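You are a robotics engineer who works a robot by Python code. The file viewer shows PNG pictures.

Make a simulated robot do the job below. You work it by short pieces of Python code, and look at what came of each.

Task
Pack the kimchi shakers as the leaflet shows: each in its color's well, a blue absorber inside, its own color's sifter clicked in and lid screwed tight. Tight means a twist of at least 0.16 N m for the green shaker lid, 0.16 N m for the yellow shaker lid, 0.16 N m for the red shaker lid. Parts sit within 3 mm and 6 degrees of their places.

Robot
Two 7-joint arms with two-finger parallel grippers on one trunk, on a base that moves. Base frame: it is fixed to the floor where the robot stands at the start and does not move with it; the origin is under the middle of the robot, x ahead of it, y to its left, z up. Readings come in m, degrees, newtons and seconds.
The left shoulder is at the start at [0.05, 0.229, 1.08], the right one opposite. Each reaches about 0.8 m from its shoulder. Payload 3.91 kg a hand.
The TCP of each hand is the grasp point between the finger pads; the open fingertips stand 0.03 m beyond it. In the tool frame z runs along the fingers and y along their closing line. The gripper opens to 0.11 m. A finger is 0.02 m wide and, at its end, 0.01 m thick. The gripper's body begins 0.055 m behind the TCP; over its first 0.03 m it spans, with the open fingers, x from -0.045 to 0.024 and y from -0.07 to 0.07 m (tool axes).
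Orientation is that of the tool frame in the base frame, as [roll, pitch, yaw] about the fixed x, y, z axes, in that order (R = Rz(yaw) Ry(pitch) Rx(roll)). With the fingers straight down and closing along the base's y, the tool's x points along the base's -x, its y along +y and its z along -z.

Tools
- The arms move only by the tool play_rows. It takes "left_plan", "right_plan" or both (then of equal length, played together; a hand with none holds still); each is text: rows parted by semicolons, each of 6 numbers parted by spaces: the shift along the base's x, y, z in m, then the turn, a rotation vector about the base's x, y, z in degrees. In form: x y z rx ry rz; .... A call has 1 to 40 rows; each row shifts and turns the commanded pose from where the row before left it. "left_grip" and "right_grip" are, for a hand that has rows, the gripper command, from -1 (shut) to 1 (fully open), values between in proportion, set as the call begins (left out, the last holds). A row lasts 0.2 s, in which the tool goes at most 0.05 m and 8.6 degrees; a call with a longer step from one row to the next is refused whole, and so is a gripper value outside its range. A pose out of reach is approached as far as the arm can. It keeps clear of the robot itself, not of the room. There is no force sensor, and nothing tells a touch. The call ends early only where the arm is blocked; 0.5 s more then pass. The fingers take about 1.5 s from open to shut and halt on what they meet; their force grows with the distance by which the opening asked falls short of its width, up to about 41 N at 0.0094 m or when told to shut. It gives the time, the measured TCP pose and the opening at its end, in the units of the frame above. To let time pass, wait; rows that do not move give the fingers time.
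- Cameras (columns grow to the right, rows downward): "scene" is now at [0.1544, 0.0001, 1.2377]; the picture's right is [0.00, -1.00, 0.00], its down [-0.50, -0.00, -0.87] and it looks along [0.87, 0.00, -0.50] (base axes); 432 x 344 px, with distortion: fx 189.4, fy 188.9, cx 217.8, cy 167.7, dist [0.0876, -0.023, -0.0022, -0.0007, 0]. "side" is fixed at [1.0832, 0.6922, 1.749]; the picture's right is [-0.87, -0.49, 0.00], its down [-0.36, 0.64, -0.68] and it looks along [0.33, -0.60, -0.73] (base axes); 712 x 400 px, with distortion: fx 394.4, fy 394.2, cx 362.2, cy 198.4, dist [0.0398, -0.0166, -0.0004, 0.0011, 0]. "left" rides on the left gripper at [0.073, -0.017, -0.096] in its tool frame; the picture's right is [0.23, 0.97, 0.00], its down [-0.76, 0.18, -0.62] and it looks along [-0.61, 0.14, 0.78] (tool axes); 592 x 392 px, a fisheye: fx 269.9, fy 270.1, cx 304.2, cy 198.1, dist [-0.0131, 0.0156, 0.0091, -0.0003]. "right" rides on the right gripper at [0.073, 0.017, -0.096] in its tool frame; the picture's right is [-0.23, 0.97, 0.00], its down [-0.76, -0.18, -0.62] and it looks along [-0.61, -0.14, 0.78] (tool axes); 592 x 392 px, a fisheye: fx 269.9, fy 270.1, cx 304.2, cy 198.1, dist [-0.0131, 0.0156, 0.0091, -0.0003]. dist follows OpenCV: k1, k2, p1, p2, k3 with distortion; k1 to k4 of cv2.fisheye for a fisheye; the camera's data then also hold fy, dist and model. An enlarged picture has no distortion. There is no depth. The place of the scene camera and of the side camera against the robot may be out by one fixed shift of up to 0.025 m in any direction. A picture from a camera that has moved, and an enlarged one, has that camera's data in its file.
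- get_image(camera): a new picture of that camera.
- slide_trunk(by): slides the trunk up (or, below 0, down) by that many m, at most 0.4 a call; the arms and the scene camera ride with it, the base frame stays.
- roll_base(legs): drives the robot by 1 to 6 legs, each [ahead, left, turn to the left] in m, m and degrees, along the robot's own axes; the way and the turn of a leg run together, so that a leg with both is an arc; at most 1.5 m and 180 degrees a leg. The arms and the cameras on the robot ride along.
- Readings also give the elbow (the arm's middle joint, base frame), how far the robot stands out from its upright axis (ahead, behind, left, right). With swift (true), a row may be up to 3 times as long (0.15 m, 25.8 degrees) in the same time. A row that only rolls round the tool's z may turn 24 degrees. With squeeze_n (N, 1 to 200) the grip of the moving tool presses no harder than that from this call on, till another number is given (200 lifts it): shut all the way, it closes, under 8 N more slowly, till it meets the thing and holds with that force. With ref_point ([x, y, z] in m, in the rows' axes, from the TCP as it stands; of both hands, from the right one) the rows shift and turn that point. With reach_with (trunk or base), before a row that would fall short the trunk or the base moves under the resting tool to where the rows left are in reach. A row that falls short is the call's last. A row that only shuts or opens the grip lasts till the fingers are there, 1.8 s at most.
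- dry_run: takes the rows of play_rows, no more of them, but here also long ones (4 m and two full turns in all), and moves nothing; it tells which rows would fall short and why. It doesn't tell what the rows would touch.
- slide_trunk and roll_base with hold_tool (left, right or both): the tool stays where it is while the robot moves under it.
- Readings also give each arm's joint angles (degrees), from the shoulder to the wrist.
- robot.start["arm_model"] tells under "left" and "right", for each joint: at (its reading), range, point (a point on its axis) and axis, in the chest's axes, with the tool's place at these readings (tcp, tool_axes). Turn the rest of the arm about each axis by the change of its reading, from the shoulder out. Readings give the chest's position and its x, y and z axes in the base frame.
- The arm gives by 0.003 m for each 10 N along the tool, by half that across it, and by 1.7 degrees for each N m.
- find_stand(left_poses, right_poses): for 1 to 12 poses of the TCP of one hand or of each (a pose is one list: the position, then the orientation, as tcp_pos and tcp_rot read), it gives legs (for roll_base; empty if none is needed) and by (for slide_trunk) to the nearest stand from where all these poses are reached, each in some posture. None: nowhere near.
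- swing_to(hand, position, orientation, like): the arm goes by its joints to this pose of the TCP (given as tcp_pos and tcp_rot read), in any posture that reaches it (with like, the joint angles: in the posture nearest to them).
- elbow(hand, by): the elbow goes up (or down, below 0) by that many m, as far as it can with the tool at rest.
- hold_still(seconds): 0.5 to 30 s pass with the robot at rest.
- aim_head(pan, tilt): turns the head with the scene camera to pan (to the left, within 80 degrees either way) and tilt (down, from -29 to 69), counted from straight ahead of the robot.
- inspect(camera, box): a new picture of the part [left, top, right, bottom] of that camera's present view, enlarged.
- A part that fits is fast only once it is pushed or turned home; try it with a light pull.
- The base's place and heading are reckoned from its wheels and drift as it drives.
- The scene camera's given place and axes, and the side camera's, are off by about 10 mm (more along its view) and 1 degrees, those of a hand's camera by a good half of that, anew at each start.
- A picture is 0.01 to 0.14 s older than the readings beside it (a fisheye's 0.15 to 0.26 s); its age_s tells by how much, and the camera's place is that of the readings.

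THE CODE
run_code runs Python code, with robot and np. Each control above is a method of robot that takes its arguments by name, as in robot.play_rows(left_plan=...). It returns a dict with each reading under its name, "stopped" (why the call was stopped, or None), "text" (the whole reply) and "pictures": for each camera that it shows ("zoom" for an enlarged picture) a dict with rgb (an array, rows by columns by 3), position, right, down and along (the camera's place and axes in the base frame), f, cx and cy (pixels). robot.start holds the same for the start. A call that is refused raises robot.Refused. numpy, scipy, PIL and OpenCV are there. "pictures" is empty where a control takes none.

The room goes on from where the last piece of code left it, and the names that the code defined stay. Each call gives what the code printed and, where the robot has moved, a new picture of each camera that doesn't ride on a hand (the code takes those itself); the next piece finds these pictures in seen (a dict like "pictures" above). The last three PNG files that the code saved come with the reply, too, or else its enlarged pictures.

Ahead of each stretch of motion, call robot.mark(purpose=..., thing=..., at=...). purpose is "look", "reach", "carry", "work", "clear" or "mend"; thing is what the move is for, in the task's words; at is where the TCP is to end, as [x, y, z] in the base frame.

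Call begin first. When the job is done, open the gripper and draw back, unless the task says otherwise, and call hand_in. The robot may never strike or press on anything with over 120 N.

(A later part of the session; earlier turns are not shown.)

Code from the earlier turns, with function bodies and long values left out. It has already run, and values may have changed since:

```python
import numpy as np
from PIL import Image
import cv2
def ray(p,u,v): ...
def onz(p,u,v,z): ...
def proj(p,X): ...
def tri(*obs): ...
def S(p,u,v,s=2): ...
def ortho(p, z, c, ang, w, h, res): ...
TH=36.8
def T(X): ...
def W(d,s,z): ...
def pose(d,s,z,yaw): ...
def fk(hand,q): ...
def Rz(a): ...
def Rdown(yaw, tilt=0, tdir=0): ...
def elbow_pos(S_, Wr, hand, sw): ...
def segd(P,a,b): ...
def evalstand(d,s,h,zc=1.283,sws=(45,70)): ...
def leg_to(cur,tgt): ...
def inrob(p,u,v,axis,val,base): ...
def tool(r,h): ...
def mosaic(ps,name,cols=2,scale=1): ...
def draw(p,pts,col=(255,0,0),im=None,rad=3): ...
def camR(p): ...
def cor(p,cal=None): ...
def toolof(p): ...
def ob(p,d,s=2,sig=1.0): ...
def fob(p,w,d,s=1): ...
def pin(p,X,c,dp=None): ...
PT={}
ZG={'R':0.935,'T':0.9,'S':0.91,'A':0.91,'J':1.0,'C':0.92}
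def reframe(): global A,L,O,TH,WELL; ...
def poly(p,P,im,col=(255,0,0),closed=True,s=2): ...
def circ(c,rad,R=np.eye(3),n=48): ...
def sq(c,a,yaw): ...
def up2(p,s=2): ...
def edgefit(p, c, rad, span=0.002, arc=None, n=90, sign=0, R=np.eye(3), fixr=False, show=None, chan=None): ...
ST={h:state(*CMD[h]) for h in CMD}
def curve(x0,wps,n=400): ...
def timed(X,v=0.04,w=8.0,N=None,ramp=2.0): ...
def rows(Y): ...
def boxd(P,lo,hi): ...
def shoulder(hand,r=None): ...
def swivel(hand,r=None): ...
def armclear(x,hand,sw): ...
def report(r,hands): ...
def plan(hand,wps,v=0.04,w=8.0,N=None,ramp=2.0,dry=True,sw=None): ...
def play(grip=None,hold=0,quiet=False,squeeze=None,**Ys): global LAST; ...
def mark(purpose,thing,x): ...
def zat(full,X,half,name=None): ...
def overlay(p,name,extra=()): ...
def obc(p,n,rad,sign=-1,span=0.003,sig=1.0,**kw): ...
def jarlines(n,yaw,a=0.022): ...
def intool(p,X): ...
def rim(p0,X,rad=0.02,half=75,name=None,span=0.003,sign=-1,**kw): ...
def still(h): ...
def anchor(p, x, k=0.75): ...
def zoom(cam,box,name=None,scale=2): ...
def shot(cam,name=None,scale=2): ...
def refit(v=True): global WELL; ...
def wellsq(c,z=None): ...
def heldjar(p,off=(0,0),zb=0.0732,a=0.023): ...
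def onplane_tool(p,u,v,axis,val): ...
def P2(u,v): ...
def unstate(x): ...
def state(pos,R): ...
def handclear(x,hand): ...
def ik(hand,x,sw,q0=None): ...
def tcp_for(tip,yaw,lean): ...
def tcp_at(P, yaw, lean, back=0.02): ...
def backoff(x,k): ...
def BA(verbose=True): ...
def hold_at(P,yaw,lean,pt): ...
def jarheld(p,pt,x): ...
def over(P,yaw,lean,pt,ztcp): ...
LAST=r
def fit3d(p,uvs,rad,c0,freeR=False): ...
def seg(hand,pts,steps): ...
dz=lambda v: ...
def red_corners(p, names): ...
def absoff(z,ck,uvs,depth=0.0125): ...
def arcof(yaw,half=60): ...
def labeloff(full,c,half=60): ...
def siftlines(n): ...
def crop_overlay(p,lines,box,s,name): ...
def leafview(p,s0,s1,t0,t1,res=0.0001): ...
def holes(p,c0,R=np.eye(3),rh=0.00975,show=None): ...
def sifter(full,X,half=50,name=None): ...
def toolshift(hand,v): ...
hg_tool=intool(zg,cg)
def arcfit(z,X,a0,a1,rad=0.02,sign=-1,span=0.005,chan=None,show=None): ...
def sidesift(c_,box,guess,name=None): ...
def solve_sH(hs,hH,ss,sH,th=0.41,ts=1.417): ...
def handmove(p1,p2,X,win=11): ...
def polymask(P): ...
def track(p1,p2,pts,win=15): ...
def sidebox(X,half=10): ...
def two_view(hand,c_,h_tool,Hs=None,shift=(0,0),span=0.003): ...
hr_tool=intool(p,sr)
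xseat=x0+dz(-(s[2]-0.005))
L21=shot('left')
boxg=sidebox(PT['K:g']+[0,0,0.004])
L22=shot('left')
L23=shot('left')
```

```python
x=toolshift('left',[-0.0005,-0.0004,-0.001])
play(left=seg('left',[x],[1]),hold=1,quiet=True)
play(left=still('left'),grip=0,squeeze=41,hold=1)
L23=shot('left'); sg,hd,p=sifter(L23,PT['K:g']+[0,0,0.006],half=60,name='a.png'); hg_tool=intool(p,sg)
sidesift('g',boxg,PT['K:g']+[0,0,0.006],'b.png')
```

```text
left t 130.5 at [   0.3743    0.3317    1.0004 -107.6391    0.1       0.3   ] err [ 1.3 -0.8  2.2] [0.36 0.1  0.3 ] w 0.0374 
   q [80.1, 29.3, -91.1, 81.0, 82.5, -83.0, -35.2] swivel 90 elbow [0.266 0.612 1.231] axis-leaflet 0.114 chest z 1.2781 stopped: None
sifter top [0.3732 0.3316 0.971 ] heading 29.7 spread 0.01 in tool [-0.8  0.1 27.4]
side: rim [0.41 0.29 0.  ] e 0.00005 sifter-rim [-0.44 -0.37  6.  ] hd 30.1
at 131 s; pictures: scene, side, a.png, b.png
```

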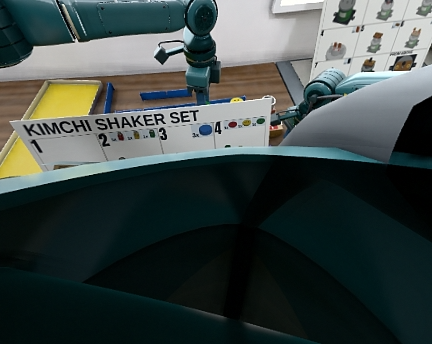

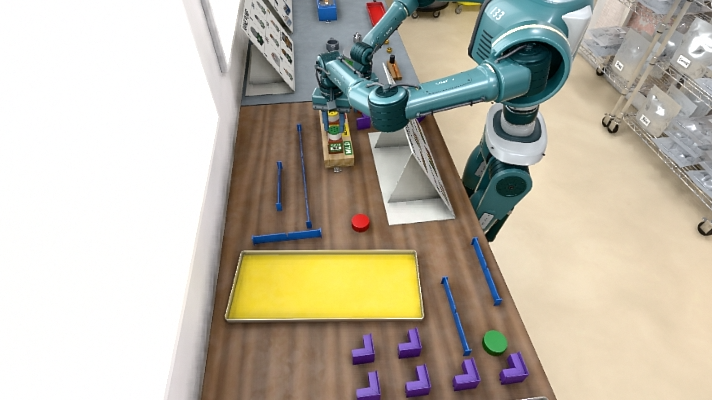

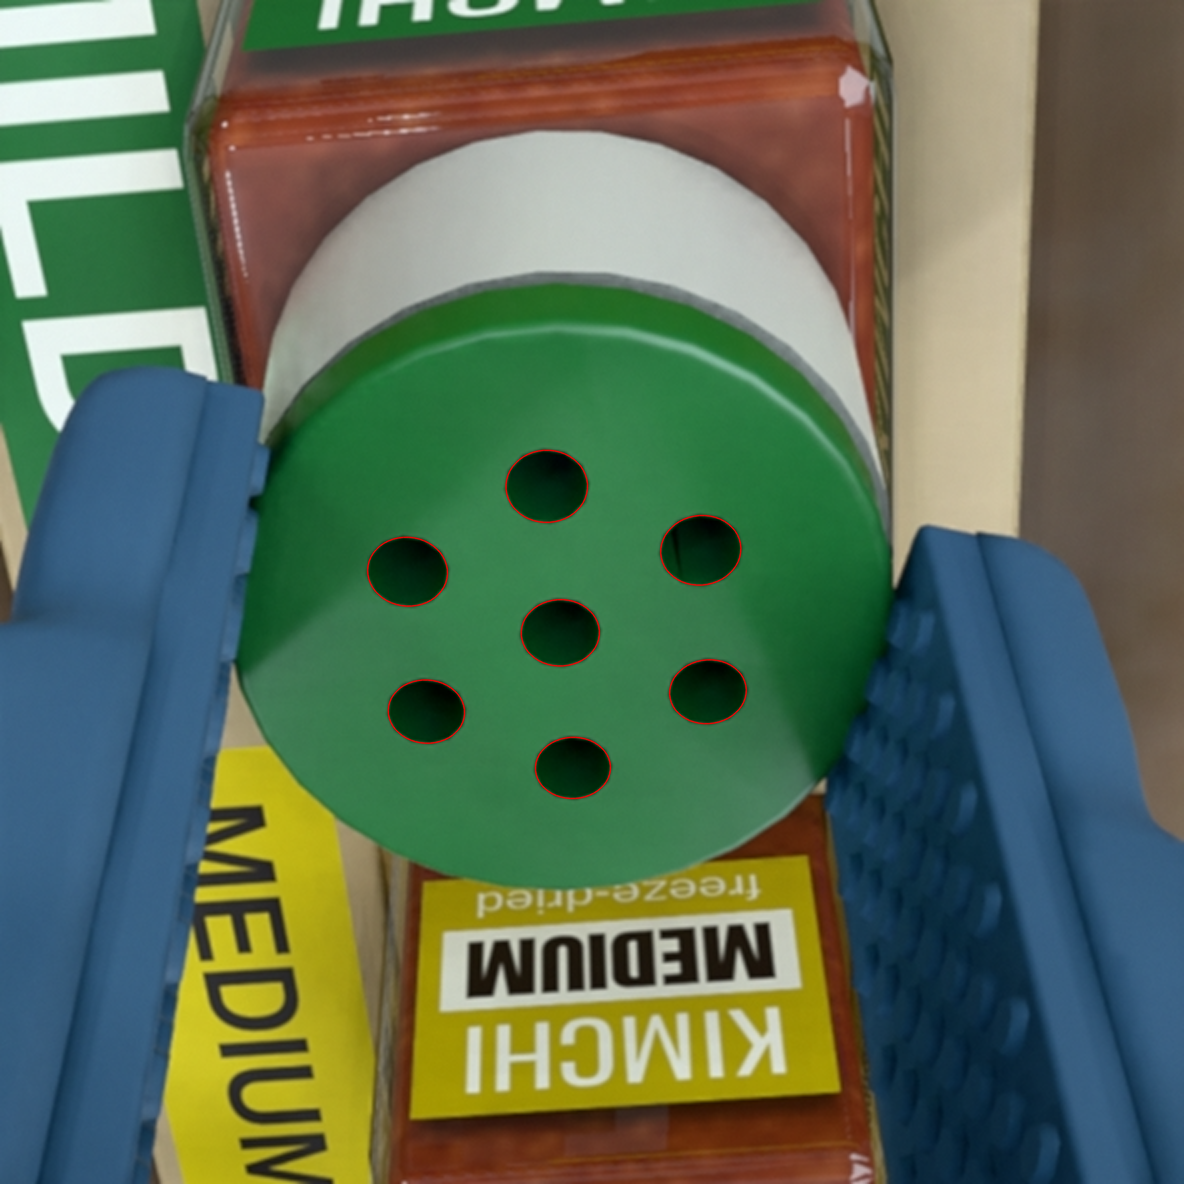

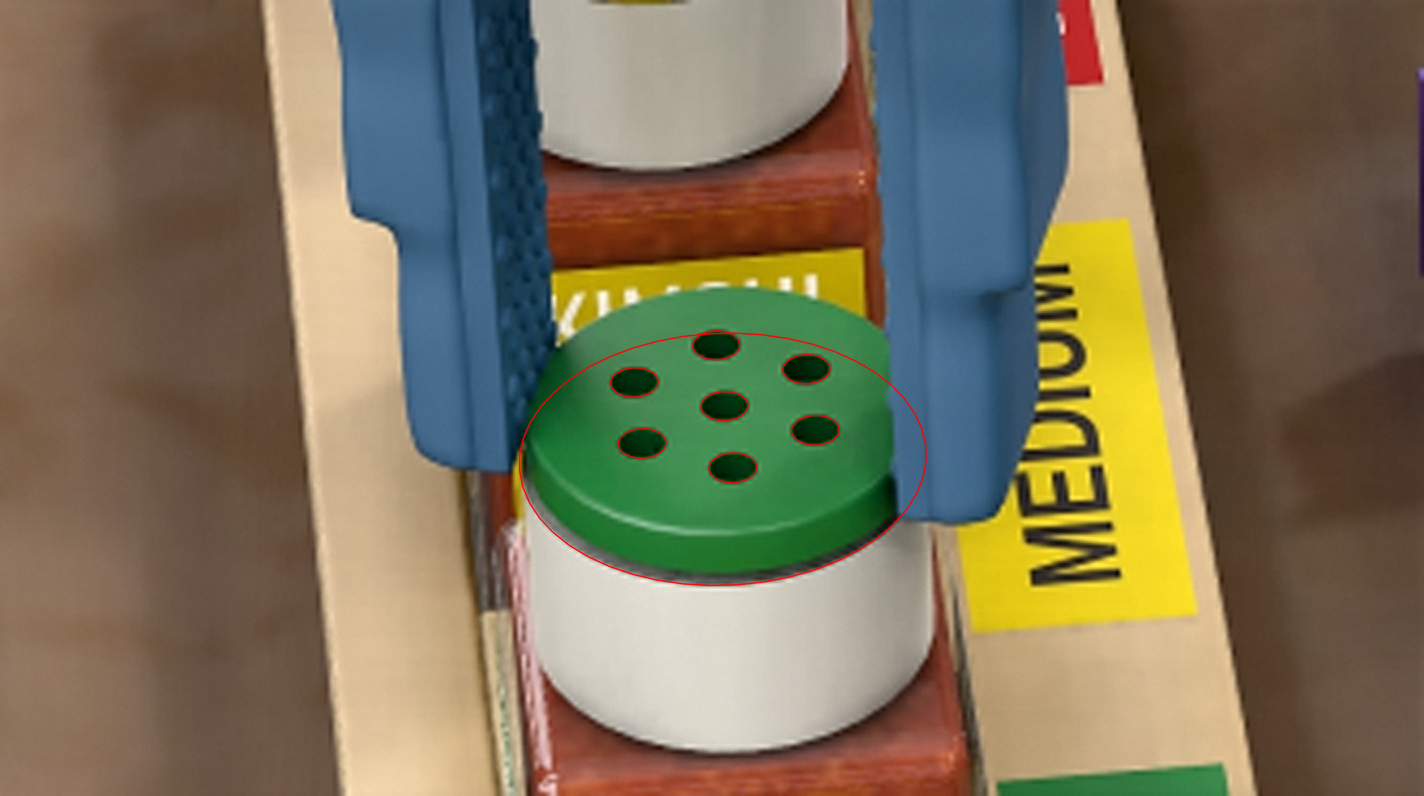

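```python
xseat=ST['left']+np.array([0.0006,0.0001,-0.0012,0,0,0])
mark('work','green sifter: press home',xseat)
play(left=seg('left',[xseat+dz(0.010),xseat,xseat+dz(-0.0115)],[2,3,4]),hold=2)
L21=shot('left'); sg,hd,p=sifter(L21,PT['K:g']+[0,0,0.005-0.008],half=60,name='a.png')
sidesift('g',boxg,PT['K:g']+[0,0,0.005],'b.png')
```

```text
left t 132.8 at [   0.3736    0.3312    0.9988 -107.7391   -0.1      -0.1   ] err [-0.  -1.4 13.3] [ 0.26 -0.1  -0.1 ] w 0.0373 
   q [80.7, 28.9, -92.3, 80.3, 83.1, -82.0, -35.4] swivel 90 elbow [0.267 0.606 1.229] axis-leaflet 0.112 chest z 1.278 stopped: None
sifter top [0.3734 0.3316 0.9615] heading 29.7 spread 0.01 in tool [-0.8  0.1 27.5]
side: rim [ 0.4  -0.08  0.  ] e 0.00007 sifter-rim [-0.13  0.01  5.  ] hd 30.0
at 133 s; pictures: scene, side, a.png, b.png
```

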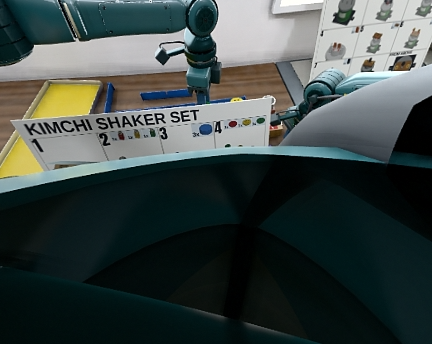

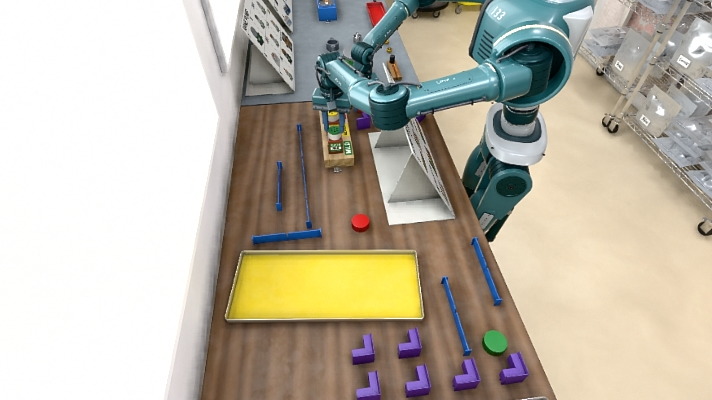

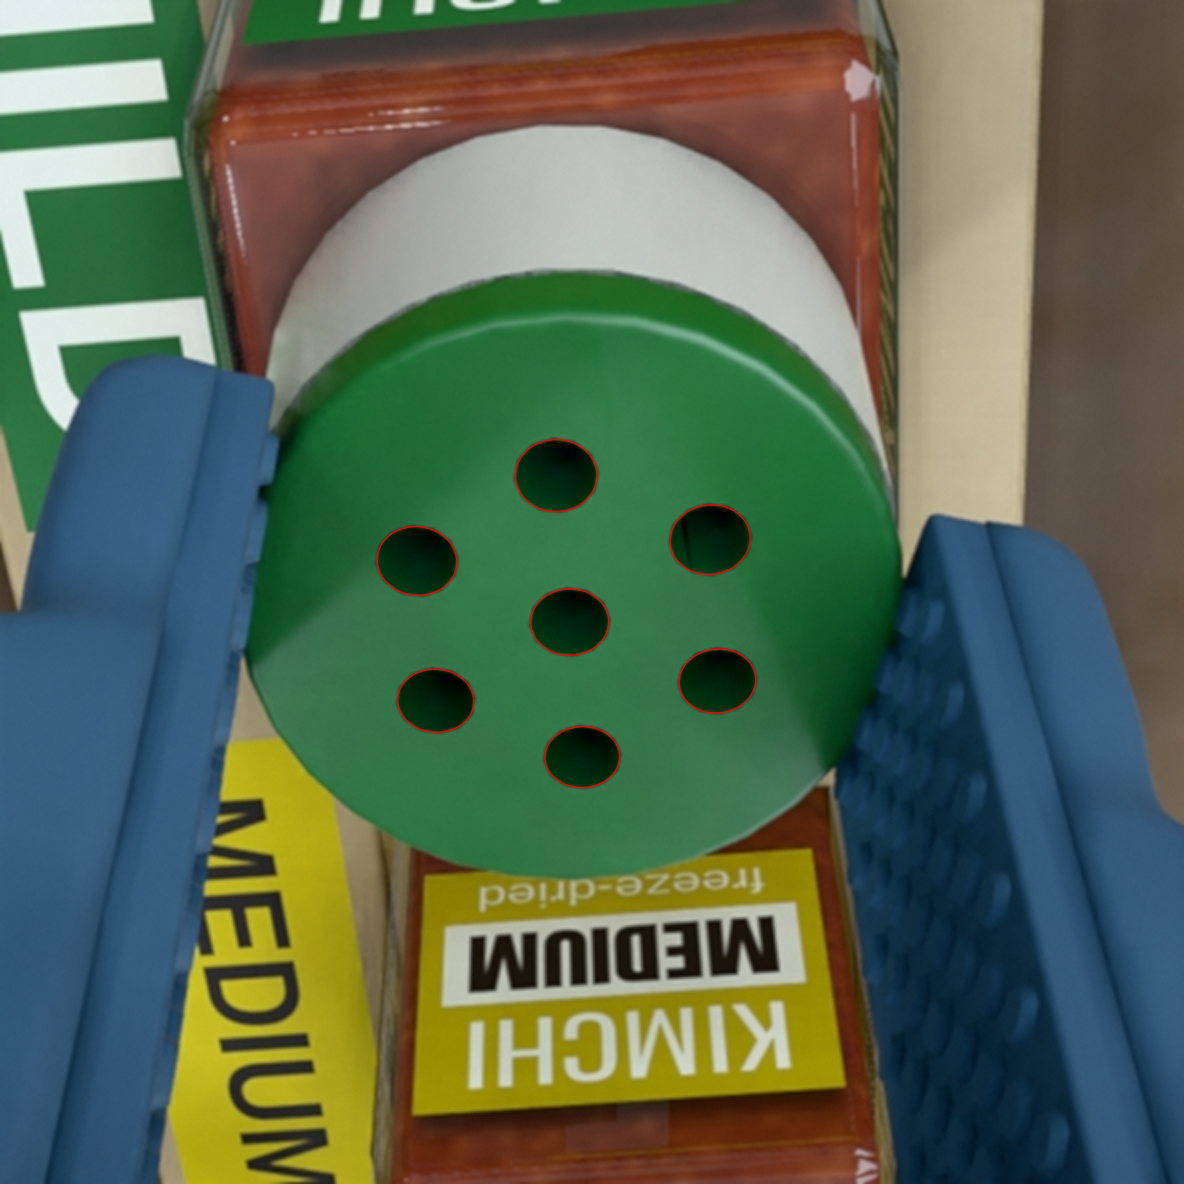

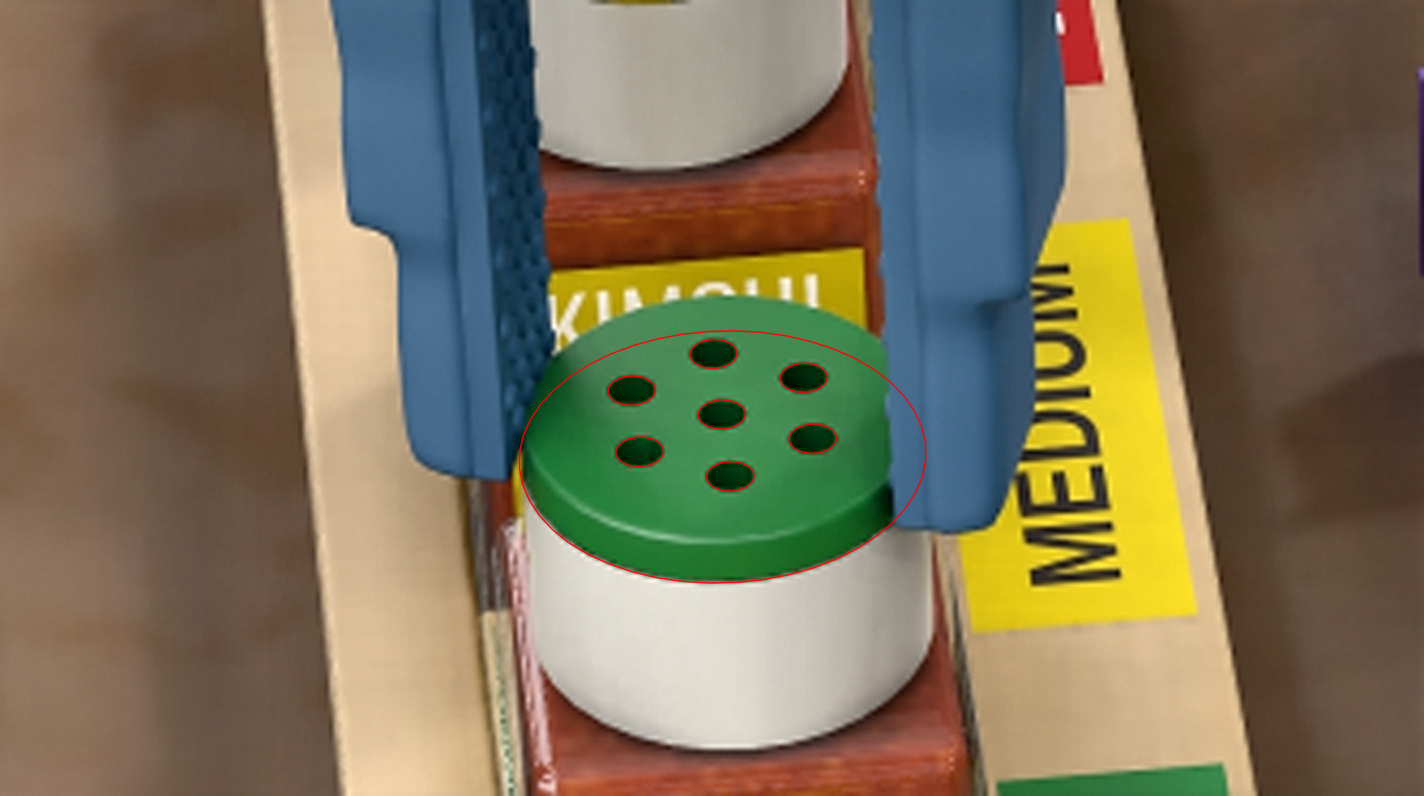

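```python
mark('work','green sifter: light pull',xseat+dz(0.0025))
play(left=seg('left',[xseat+dz(-0.001),xseat+dz(0.0025)],[3,2]),hold=3)
L22=shot('left'); z=zat(L22,PT['K:g'],60,'a.png')
zoom('side',boxg,'b.png')
print('jar label relative to hand',np.round(track(L21,L22,[(300,98),(285,103),(315,95)])-np.array([(300,98),(285,103),(315,95)]),2).tolist())
```

```text
left t 134.5 at [   0.3735    0.3307    1.0012 -107.7391   -0.        0.2   ] err [-0.1 -1.9  1.7] [ 0.26 -0.    0.2 ] w 0.0374 
   q [80.9, 29.3, -92.1, 81.1, 83.2, -82.4, -35.0] swivel 90 elbow [0.268 0.609 1.232] axis-leaflet 0.115 chest z 1.2782 stopped: None
jar label relative to hand [[0.46, 0.05], [0.3, 0.02], [0.43, 0.0]]
at 135 s; pictures: scene, side, a.png, b.png
```

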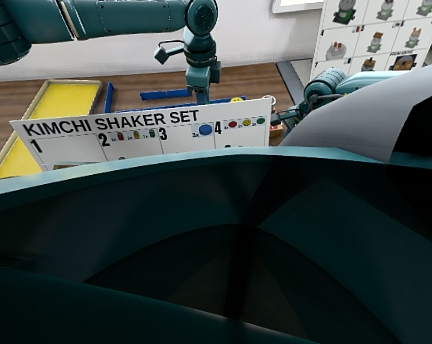

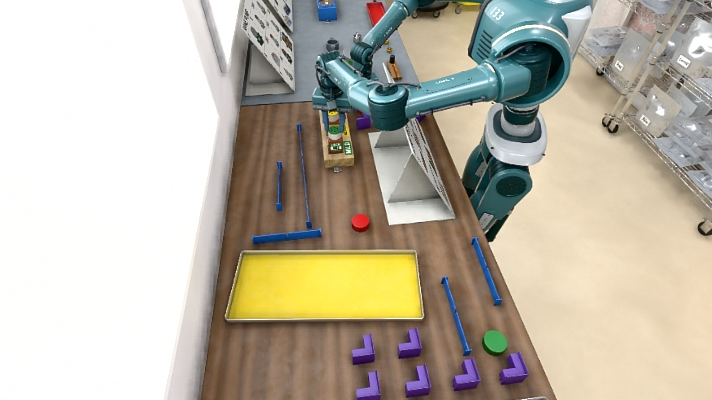

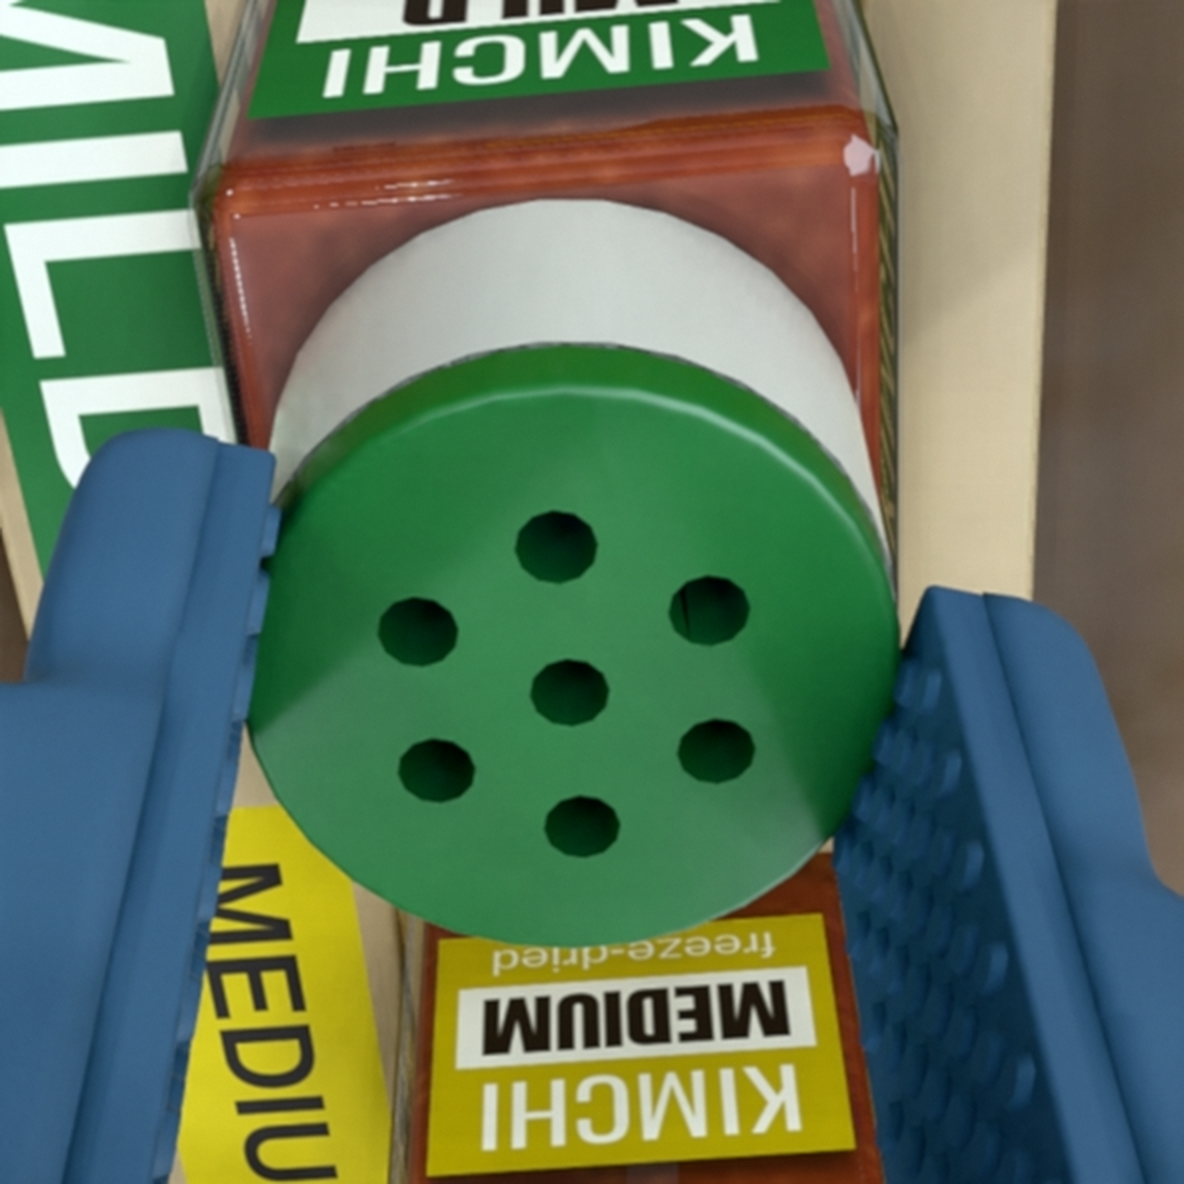

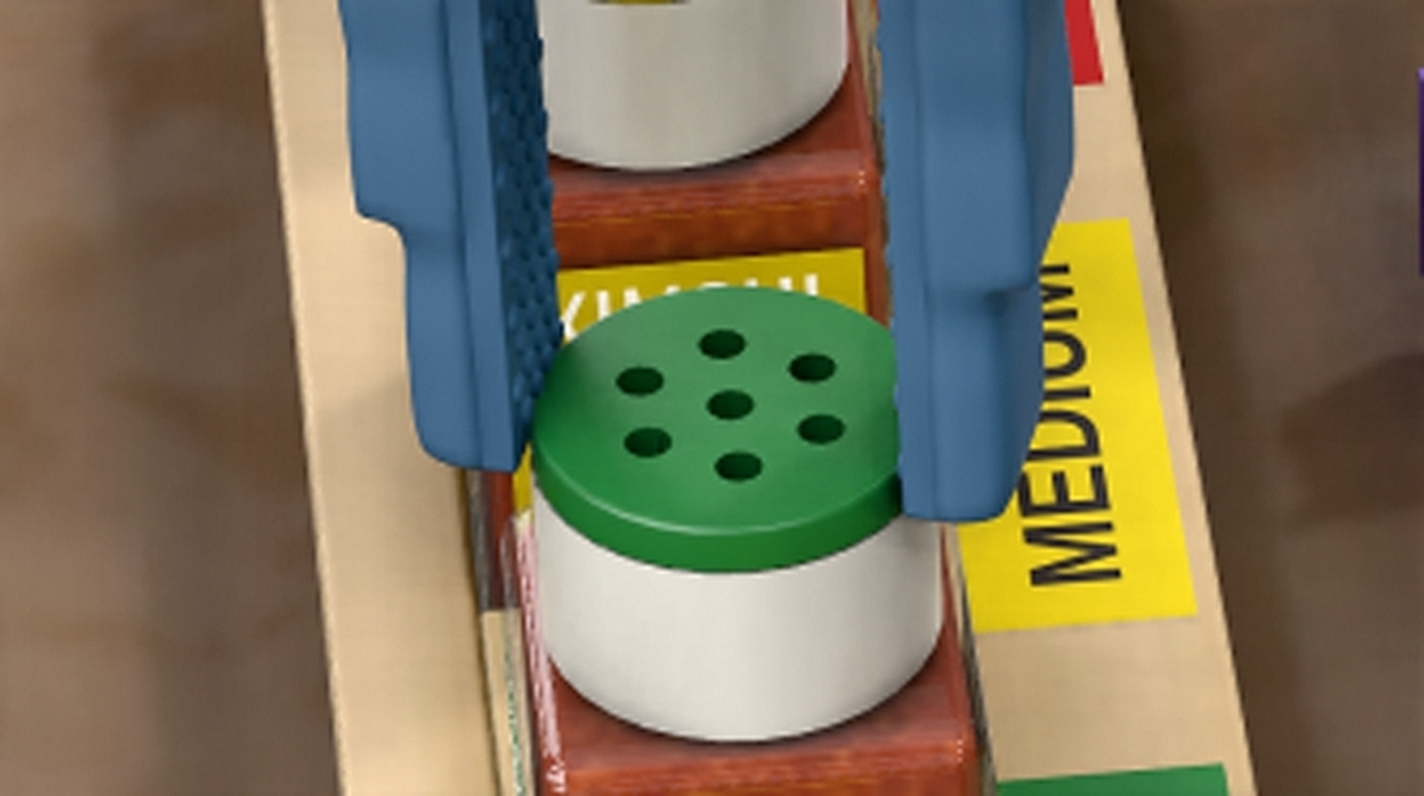

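```python
def feats(P0,regs):
    g1=cv2.cvtColor(P0['rgb'],cv2.COLOR_RGB2GRAY); q=cor(P0); Xs=[]
    for P,zz in regs:
        m=np.zeros_like(g1); cv2.fillPoly(m,[np.int32(P)],255); c_=cv2.goodFeaturesToTrack(g1,12,0.08,4,mask=m)
        if c_ is not None: Xs+=[onz(q,u,v,zz) for u,v in c_[:,0]]
    return Xs
XsL=feats(L21,[([(225,55),(262,55),(258,135),(238,135)],ZG['R']),([(278,22),(318,22),(352,48),(278,52)],0.865),([(170,135),(215,135),(215,215),(170,215)],0.8585),([(392,212),(420,212),(420,240),(392,240)],0.8585),([(468,62),(505,62),(505,90),(468,90)],0.8585),([(292,207),(332,207),(332,222),(292,222)],0.93),([(298,250),(332,250),(332,262),(298,262)],0.97)])
uv,u2=handmove(L21,L22,XsL)
im=up2(L21)
for a,b in zip(uv,u2): cv2.line(im,tuple(np.int32(a*2)),tuple(np.int32((a+(b-a)*10)*2)),(255,0,255),1); cv2.circle(im,tuple(np.int32(a*2)),2,(0,255,255),1)
Image.fromarray(im).save('a.png')
```

```text
hand moved d,s,z [-0.56  0.42  1.02] rot [-0.26  0.25 -0.07] res 0.07
at 135 s; pictures: a.png
```

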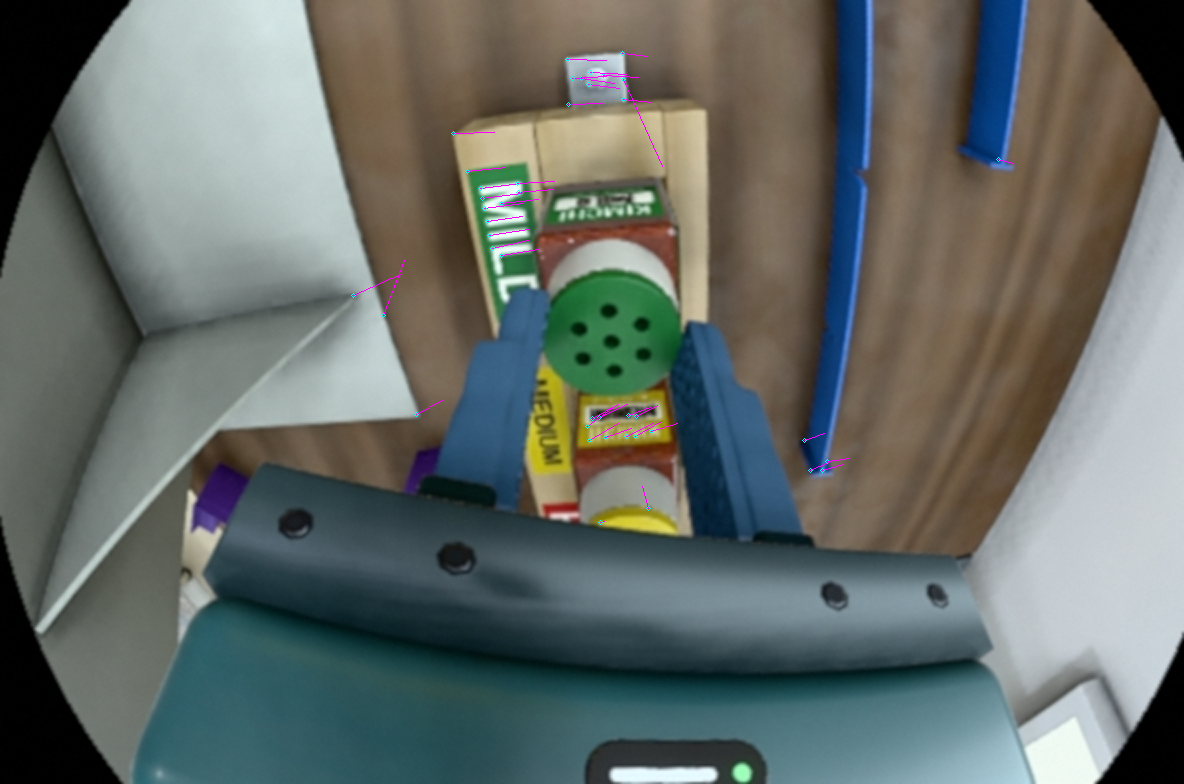

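```python
xs_g=xseat.copy()
save=ST['left'].copy(); ST['left']=xs_g.copy()
Cg=T(PT['C:g']); print(Cg)
xl_pre=np.array([Cg[0],Cg[1],0.94,75,0,0])
YL=plan('left',[ST['left']+dz(0.035),[0.39,0.45,1.06,-85,0,0],[0.39,0.72,1.07,-30,0,0],[0.25,0.93,1.05,30,0,0],xl_pre+dz(0.07),xl_pre],v=0.045,w=8.3)
ST['left']=save
Kr=T(PT['K:r']); xr_pre=hold_at([Kr[0],Kr[1],Kr[2]+0.015],-84.8,0,hr_tool)
YR=plan('right',[ST['right']+dz(0.07),[0.285,0.10,1.035,-81,0,0],xr_pre+dz(0.03),xr_pre],v=0.028)
print(np.round(YR,3)); print(np.round(YL,3))
print([np.round(ik('left',y,swivel('left')[0])[0],0) if ik('left',y,swivel('left')[0]) is not None else None for y in YL[::6]])
zs=zoom('side',[430,290,550,400]); overlay(zs,'a.png',[circ(PT['C:g'],0.0243),circ(PT['C:g'],0.046)])
```

```text
[0.0831 1.0027 0.878 ]
plan left 26 rows; hand-leaflet 0.084 arm axis-leaflet 0.114 every row is in reach
plan right 12 rows; hand-leaflet 0.038 arm axis-leaflet 0.141 every row is in reach
[[  0.258   0.085   0.896 -79.4     0.      0.   ]
 [  0.258   0.085   0.902 -79.402   0.      0.   ]
 [  0.258   0.086   0.922 -79.43    0.      0.   ]
 [  0.26    0.086   0.947 -79.534   0.      0.   ]
 [  0.264   0.088   0.973 -79.746   0.      0.   ]
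 [  0.27    0.092   0.997 -80.129   0.      0.   ]
 [  0.283   0.098   1.019 -80.795   0.      0.   ]
 [  0.303   0.108   1.031 -81.717   0.      0.   ]
 [  0.325   0.119   1.036 -82.707   0.      0.   ]
 [  0.349   0.13    1.034 -83.689   0.      0.   ]
 [  0.369   0.139   1.025 -84.539   0.      0.   ]
 [  0.375   0.142   1.011 -84.786   0.      0.   ]
 [  0.375   0.142   1.006 -84.8     0.      0.   ]]
[[   0.374    0.333    0.997 -108.       0.       0.   ]
 [   0.374    0.334    1.008 -107.693    0.       0.   ]
 [   0.377    0.355    1.032 -103.589    0.       0.   ]
 [   0.382    0.396    1.047  -95.628    0.       0.   ]
 [   0.386    0.437    1.054  -87.494    0.       0.   ]
 [   0.388    0.477    1.059  -79.361    0.       0.   ]
 [   0.389    0.517    1.062  -71.227    0.       0.   ]
 [   0.39     0.558    1.064  -63.094    0.       0.   ]
 [   0.39     0.597    1.065  -54.96     0.       0.   ]
 [   0.387    0.636    1.066  -46.826    0.       0.   ]
 [   0.382    0.673    1.067  -38.693    0.       0.   ]
 [   0.374    0.708    1.066  -30.559    0.       0.   ]
 [   0.363    0.741    1.065  -22.426    0.       0.   ]
 [   0.35     0.773    1.064  -14.292    0.       0.   ]
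 [   0.334    0.803    1.062   -6.158    0.       0.   ]
 [   0.315    0.832    1.059    1.975    0.       0.   ]
 [   0.295    0.859    1.056   10.109    0.       0.   ]
 [   0.274    0.885    1.053   18.242    0.       0.   ]
 [   0.252    0.908    1.048   26.376    0.       0.   ]
 [   0.227    0.929    1.044   34.51     0.       0.   ]
 [   0.201    0.948    1.038   42.643    0.       0.   ]
 [   0.173    0.963    1.032   50.777    0.       0.   ]
 [   0.143    0.977    1.023   58.91     0.       0.   ]
 [   0.113    0.99     1.006   67.044    0.       0.   ]
 [   0.089    1.       0.973   73.468    0.       0.   ]
 [   0.083    1.003    0.948   74.914    0.       0.   ]
 [   0.083    1.003    0.94    75.       0.       0.   ]]
[np.float64(81.0), np.float64(85.0), np.float64(7.0), np.float64(98.0), np.float64(104.0)]
at 135 s; pictures: scene, side, a.png
```

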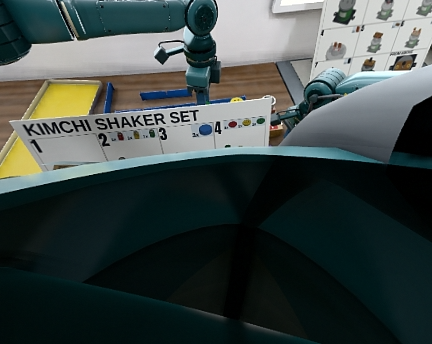

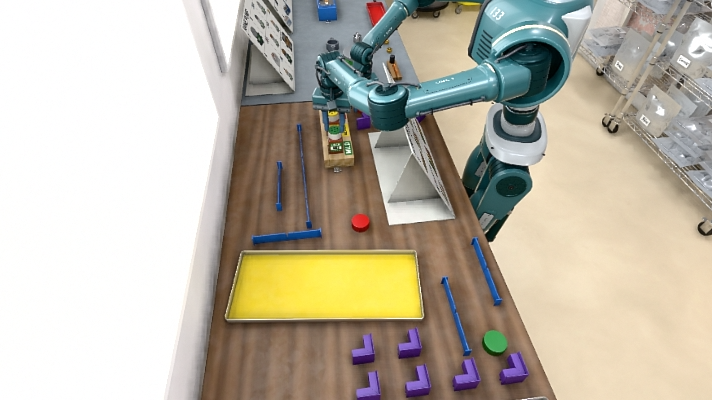

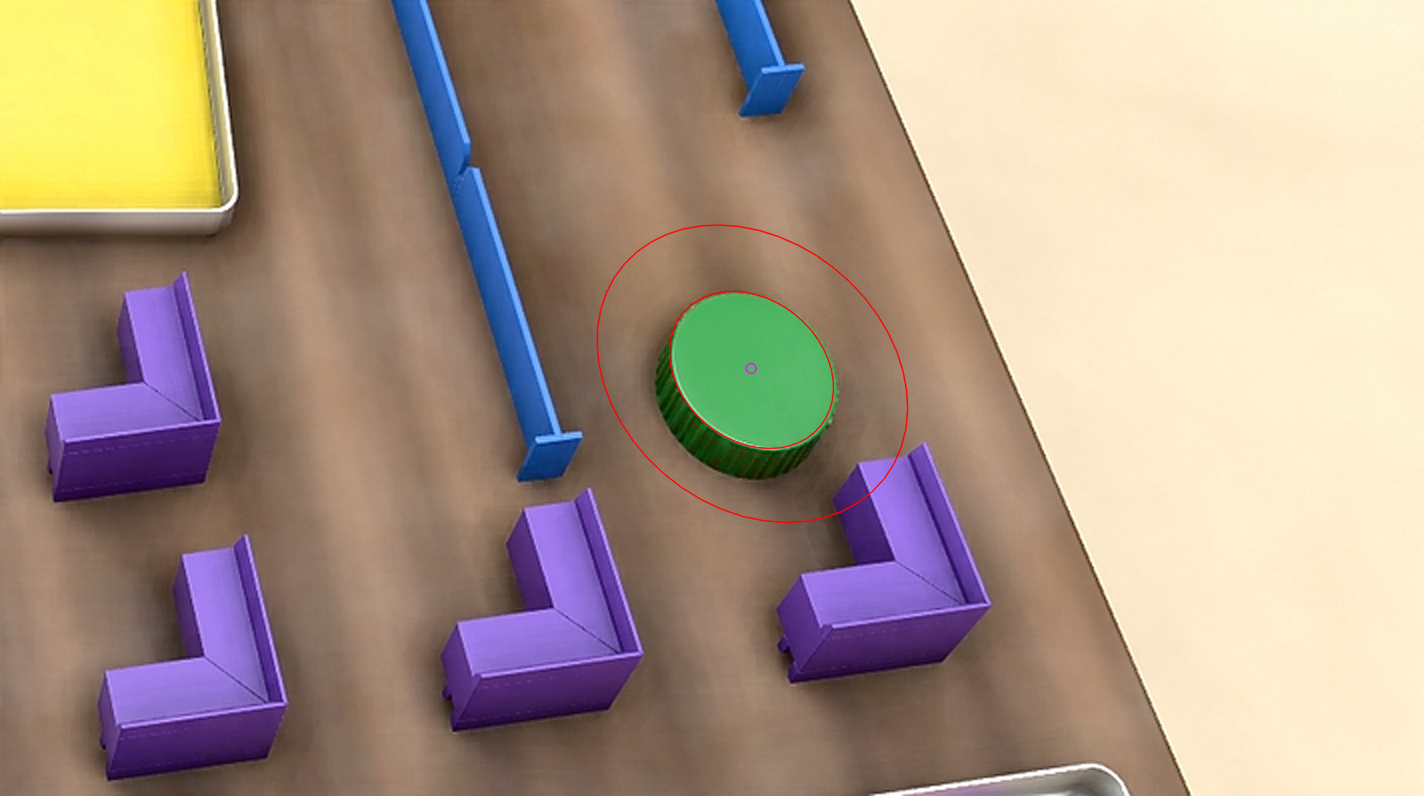

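```python
mark('clear','green sifter',xs_g)
play(left=seg('left',[xs_g],[2]),quiet=True)
play(left=still('left'),grip=0.068,quiet=True); print(LAST['left_gripper_width'])
xl_pre=np.array([Cg[0],Cg[1],0.935,90,0,0])
YL=plan('left',[ST['left']+dz(0.035),[0.39,0.45,1.06,-83,0,0],[0.39,0.72,1.07,-24,0,0],[0.25,0.93,1.05,40,0,0],xl_pre+dz(0.075),xl_pre],v=0.045,w=8.4)
YR2=np.vstack([YR[:1],YR[:1],YR])
mark('carry','red sifter (left hand reaches for the green lid)',xr_pre)
play(left=YL,right=YR2,hold=2)
L30=shot('left','c.png')
s=two_view('right','r',hr_tool)
```

```text
0.0685
plan left 27 rows; hand-leaflet 0.080 arm axis-leaflet 0.114 every row is in reach
left t 141.7 at [ 0.0835  1.0013  0.9361 90.1609 -0.1     0.2   ] err [ 0.4 -1.4  1.1] [ 0.16 -0.1   0.2 ] w 0.0685 
   q [89.8, 133.6, -118.7, 88.0, 91.5, -61.0, 64.3] swivel 68 elbow [-0.149  0.871  1.27 ] axis-leaflet 0.297 chest z 1.2795 stopped: None
right t 141.7 at [  0.3745   0.143    1.0081 -84.5391   0.2      0.    ] err [-0.4  0.9  1.6] [0.26 0.2  0.  ] w 0.0372 
   q [87.1, 2.4, -104.2, 45.8, -82.2, 77.7, -72.6] swivel 78 elbow [0.094 0.052 1.259] axis-leaflet 0.156 chest z 1.2795 stopped: None
hand [ 1.76  3.03 15.09] e 0.00001 side [ 1.73  3.81 15.09] e 0.00009 -> d,s,H [ 1.69  2.73 14.4 ] res [-0.01 -0.    0.01  0.  ] heading 30.1 30.5 in tool [ 0.2 -0.2 26.7]
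at 142 s; pictures: scene, side, c.png, a.png, b.png
```

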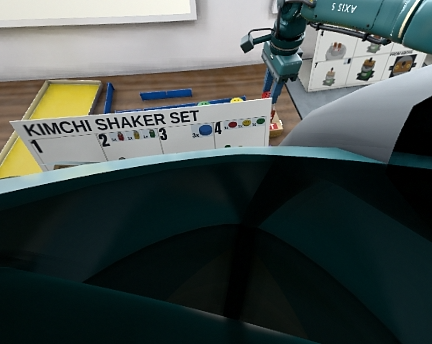

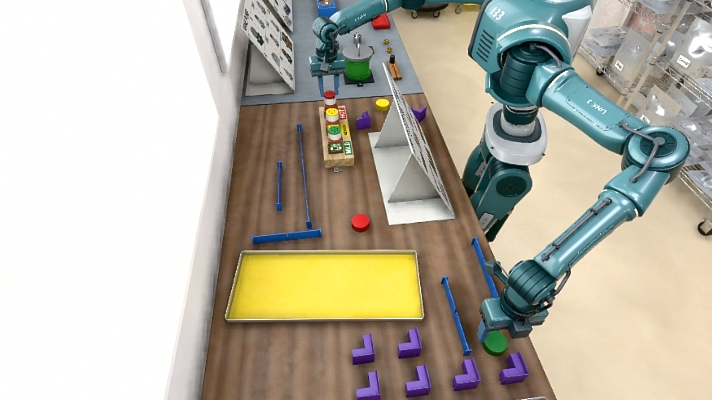

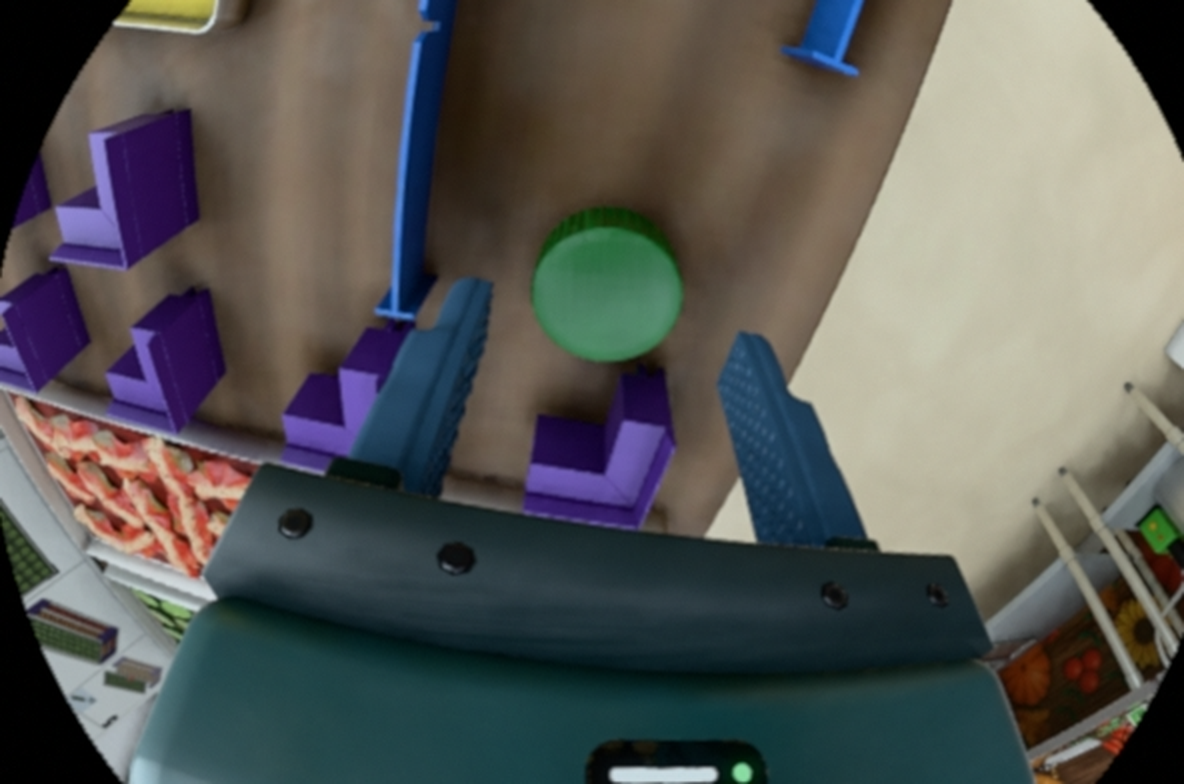

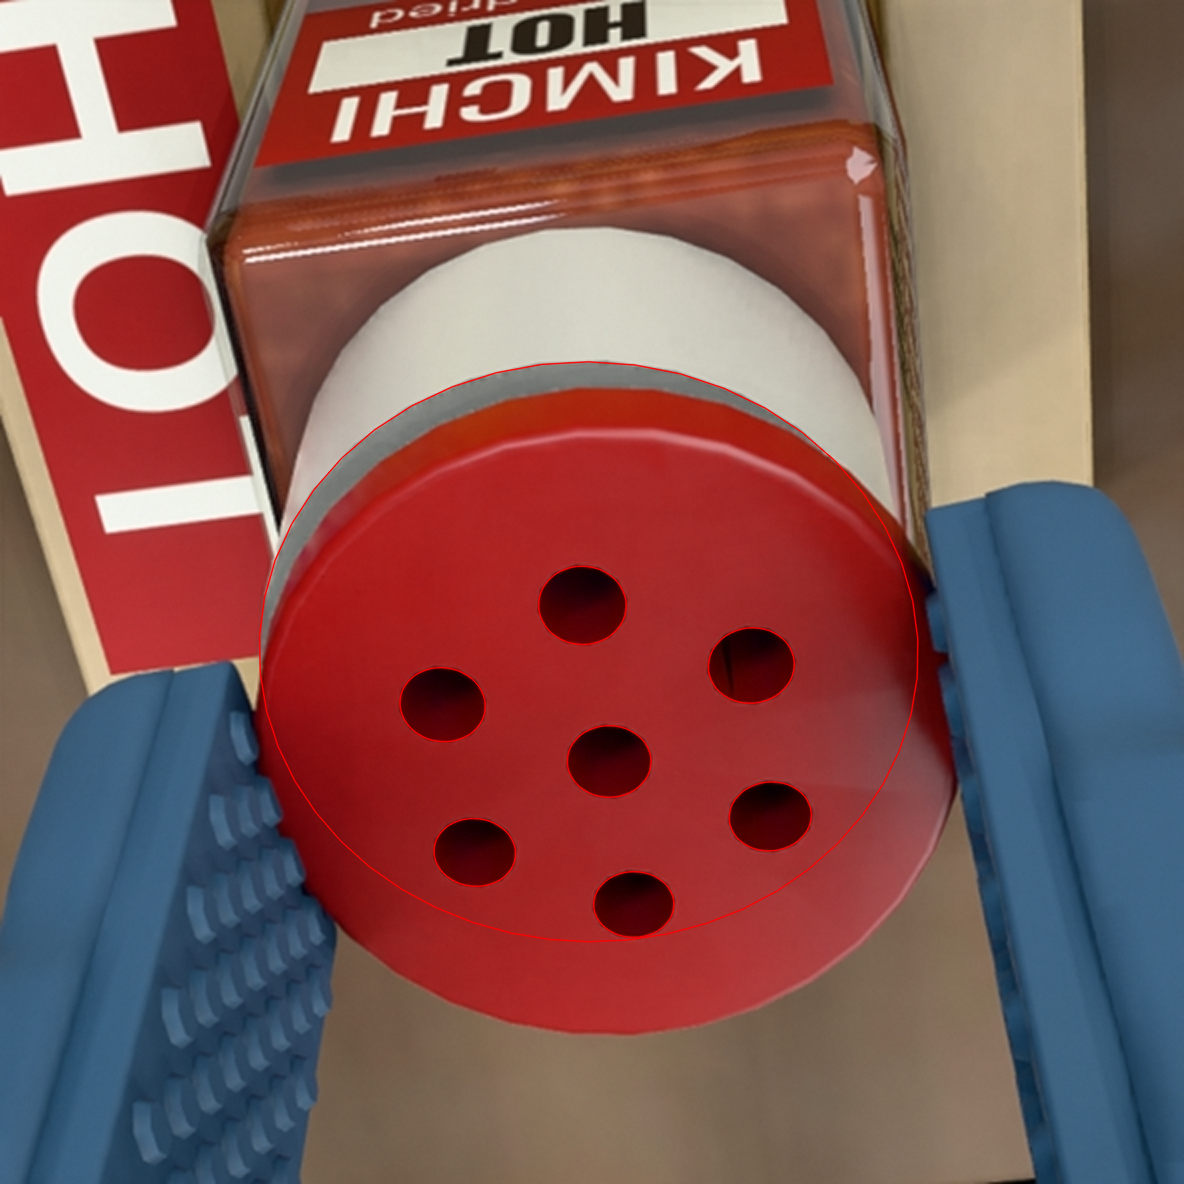

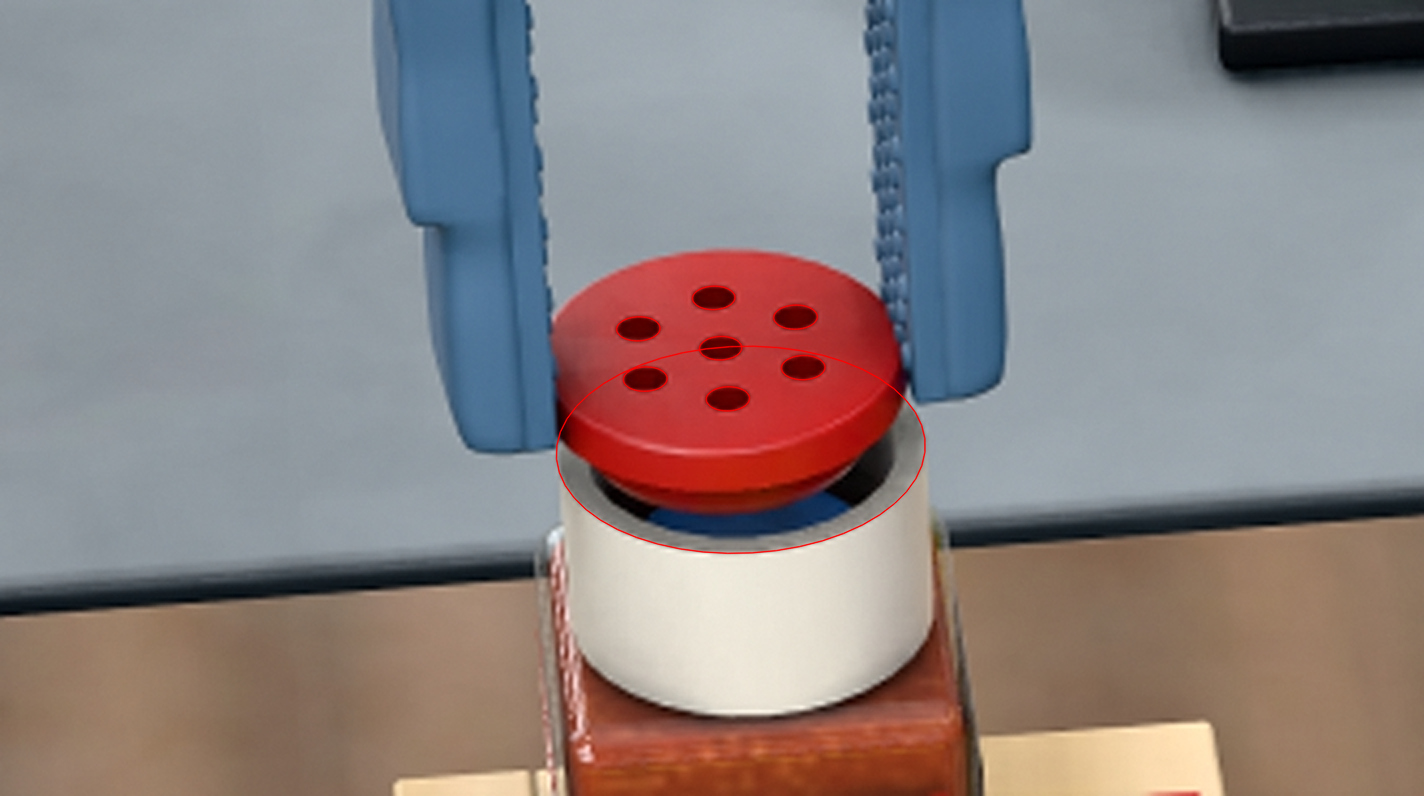

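```python
zl=zat(L30,PT['C:g'],55); im=up2(zl)
c1,r1,e,k=edgefit(cor(zl),PT['C:g'],0.0243,span=0.004,sign=-1,show=im,chan=(-0.5,1,-0.5),arc=(TH+90-100,TH+90+100)); print(T(c1),r1,e,k,intool(zl,c1)*1000)
Image.fromarray(up2(zl)).save('a.png'); Image.fromarray(im).save('b.png')
zoom('side',[478,325,514,360],'c.png')
```

```text
[0.0837 1.0061 0.878 ] 0.024500251305435188 5.6517123818969686e-05 90 [-3.0862 -0.5332 57.0682]
at 142 s; pictures: a.png, b.png, c.png
```

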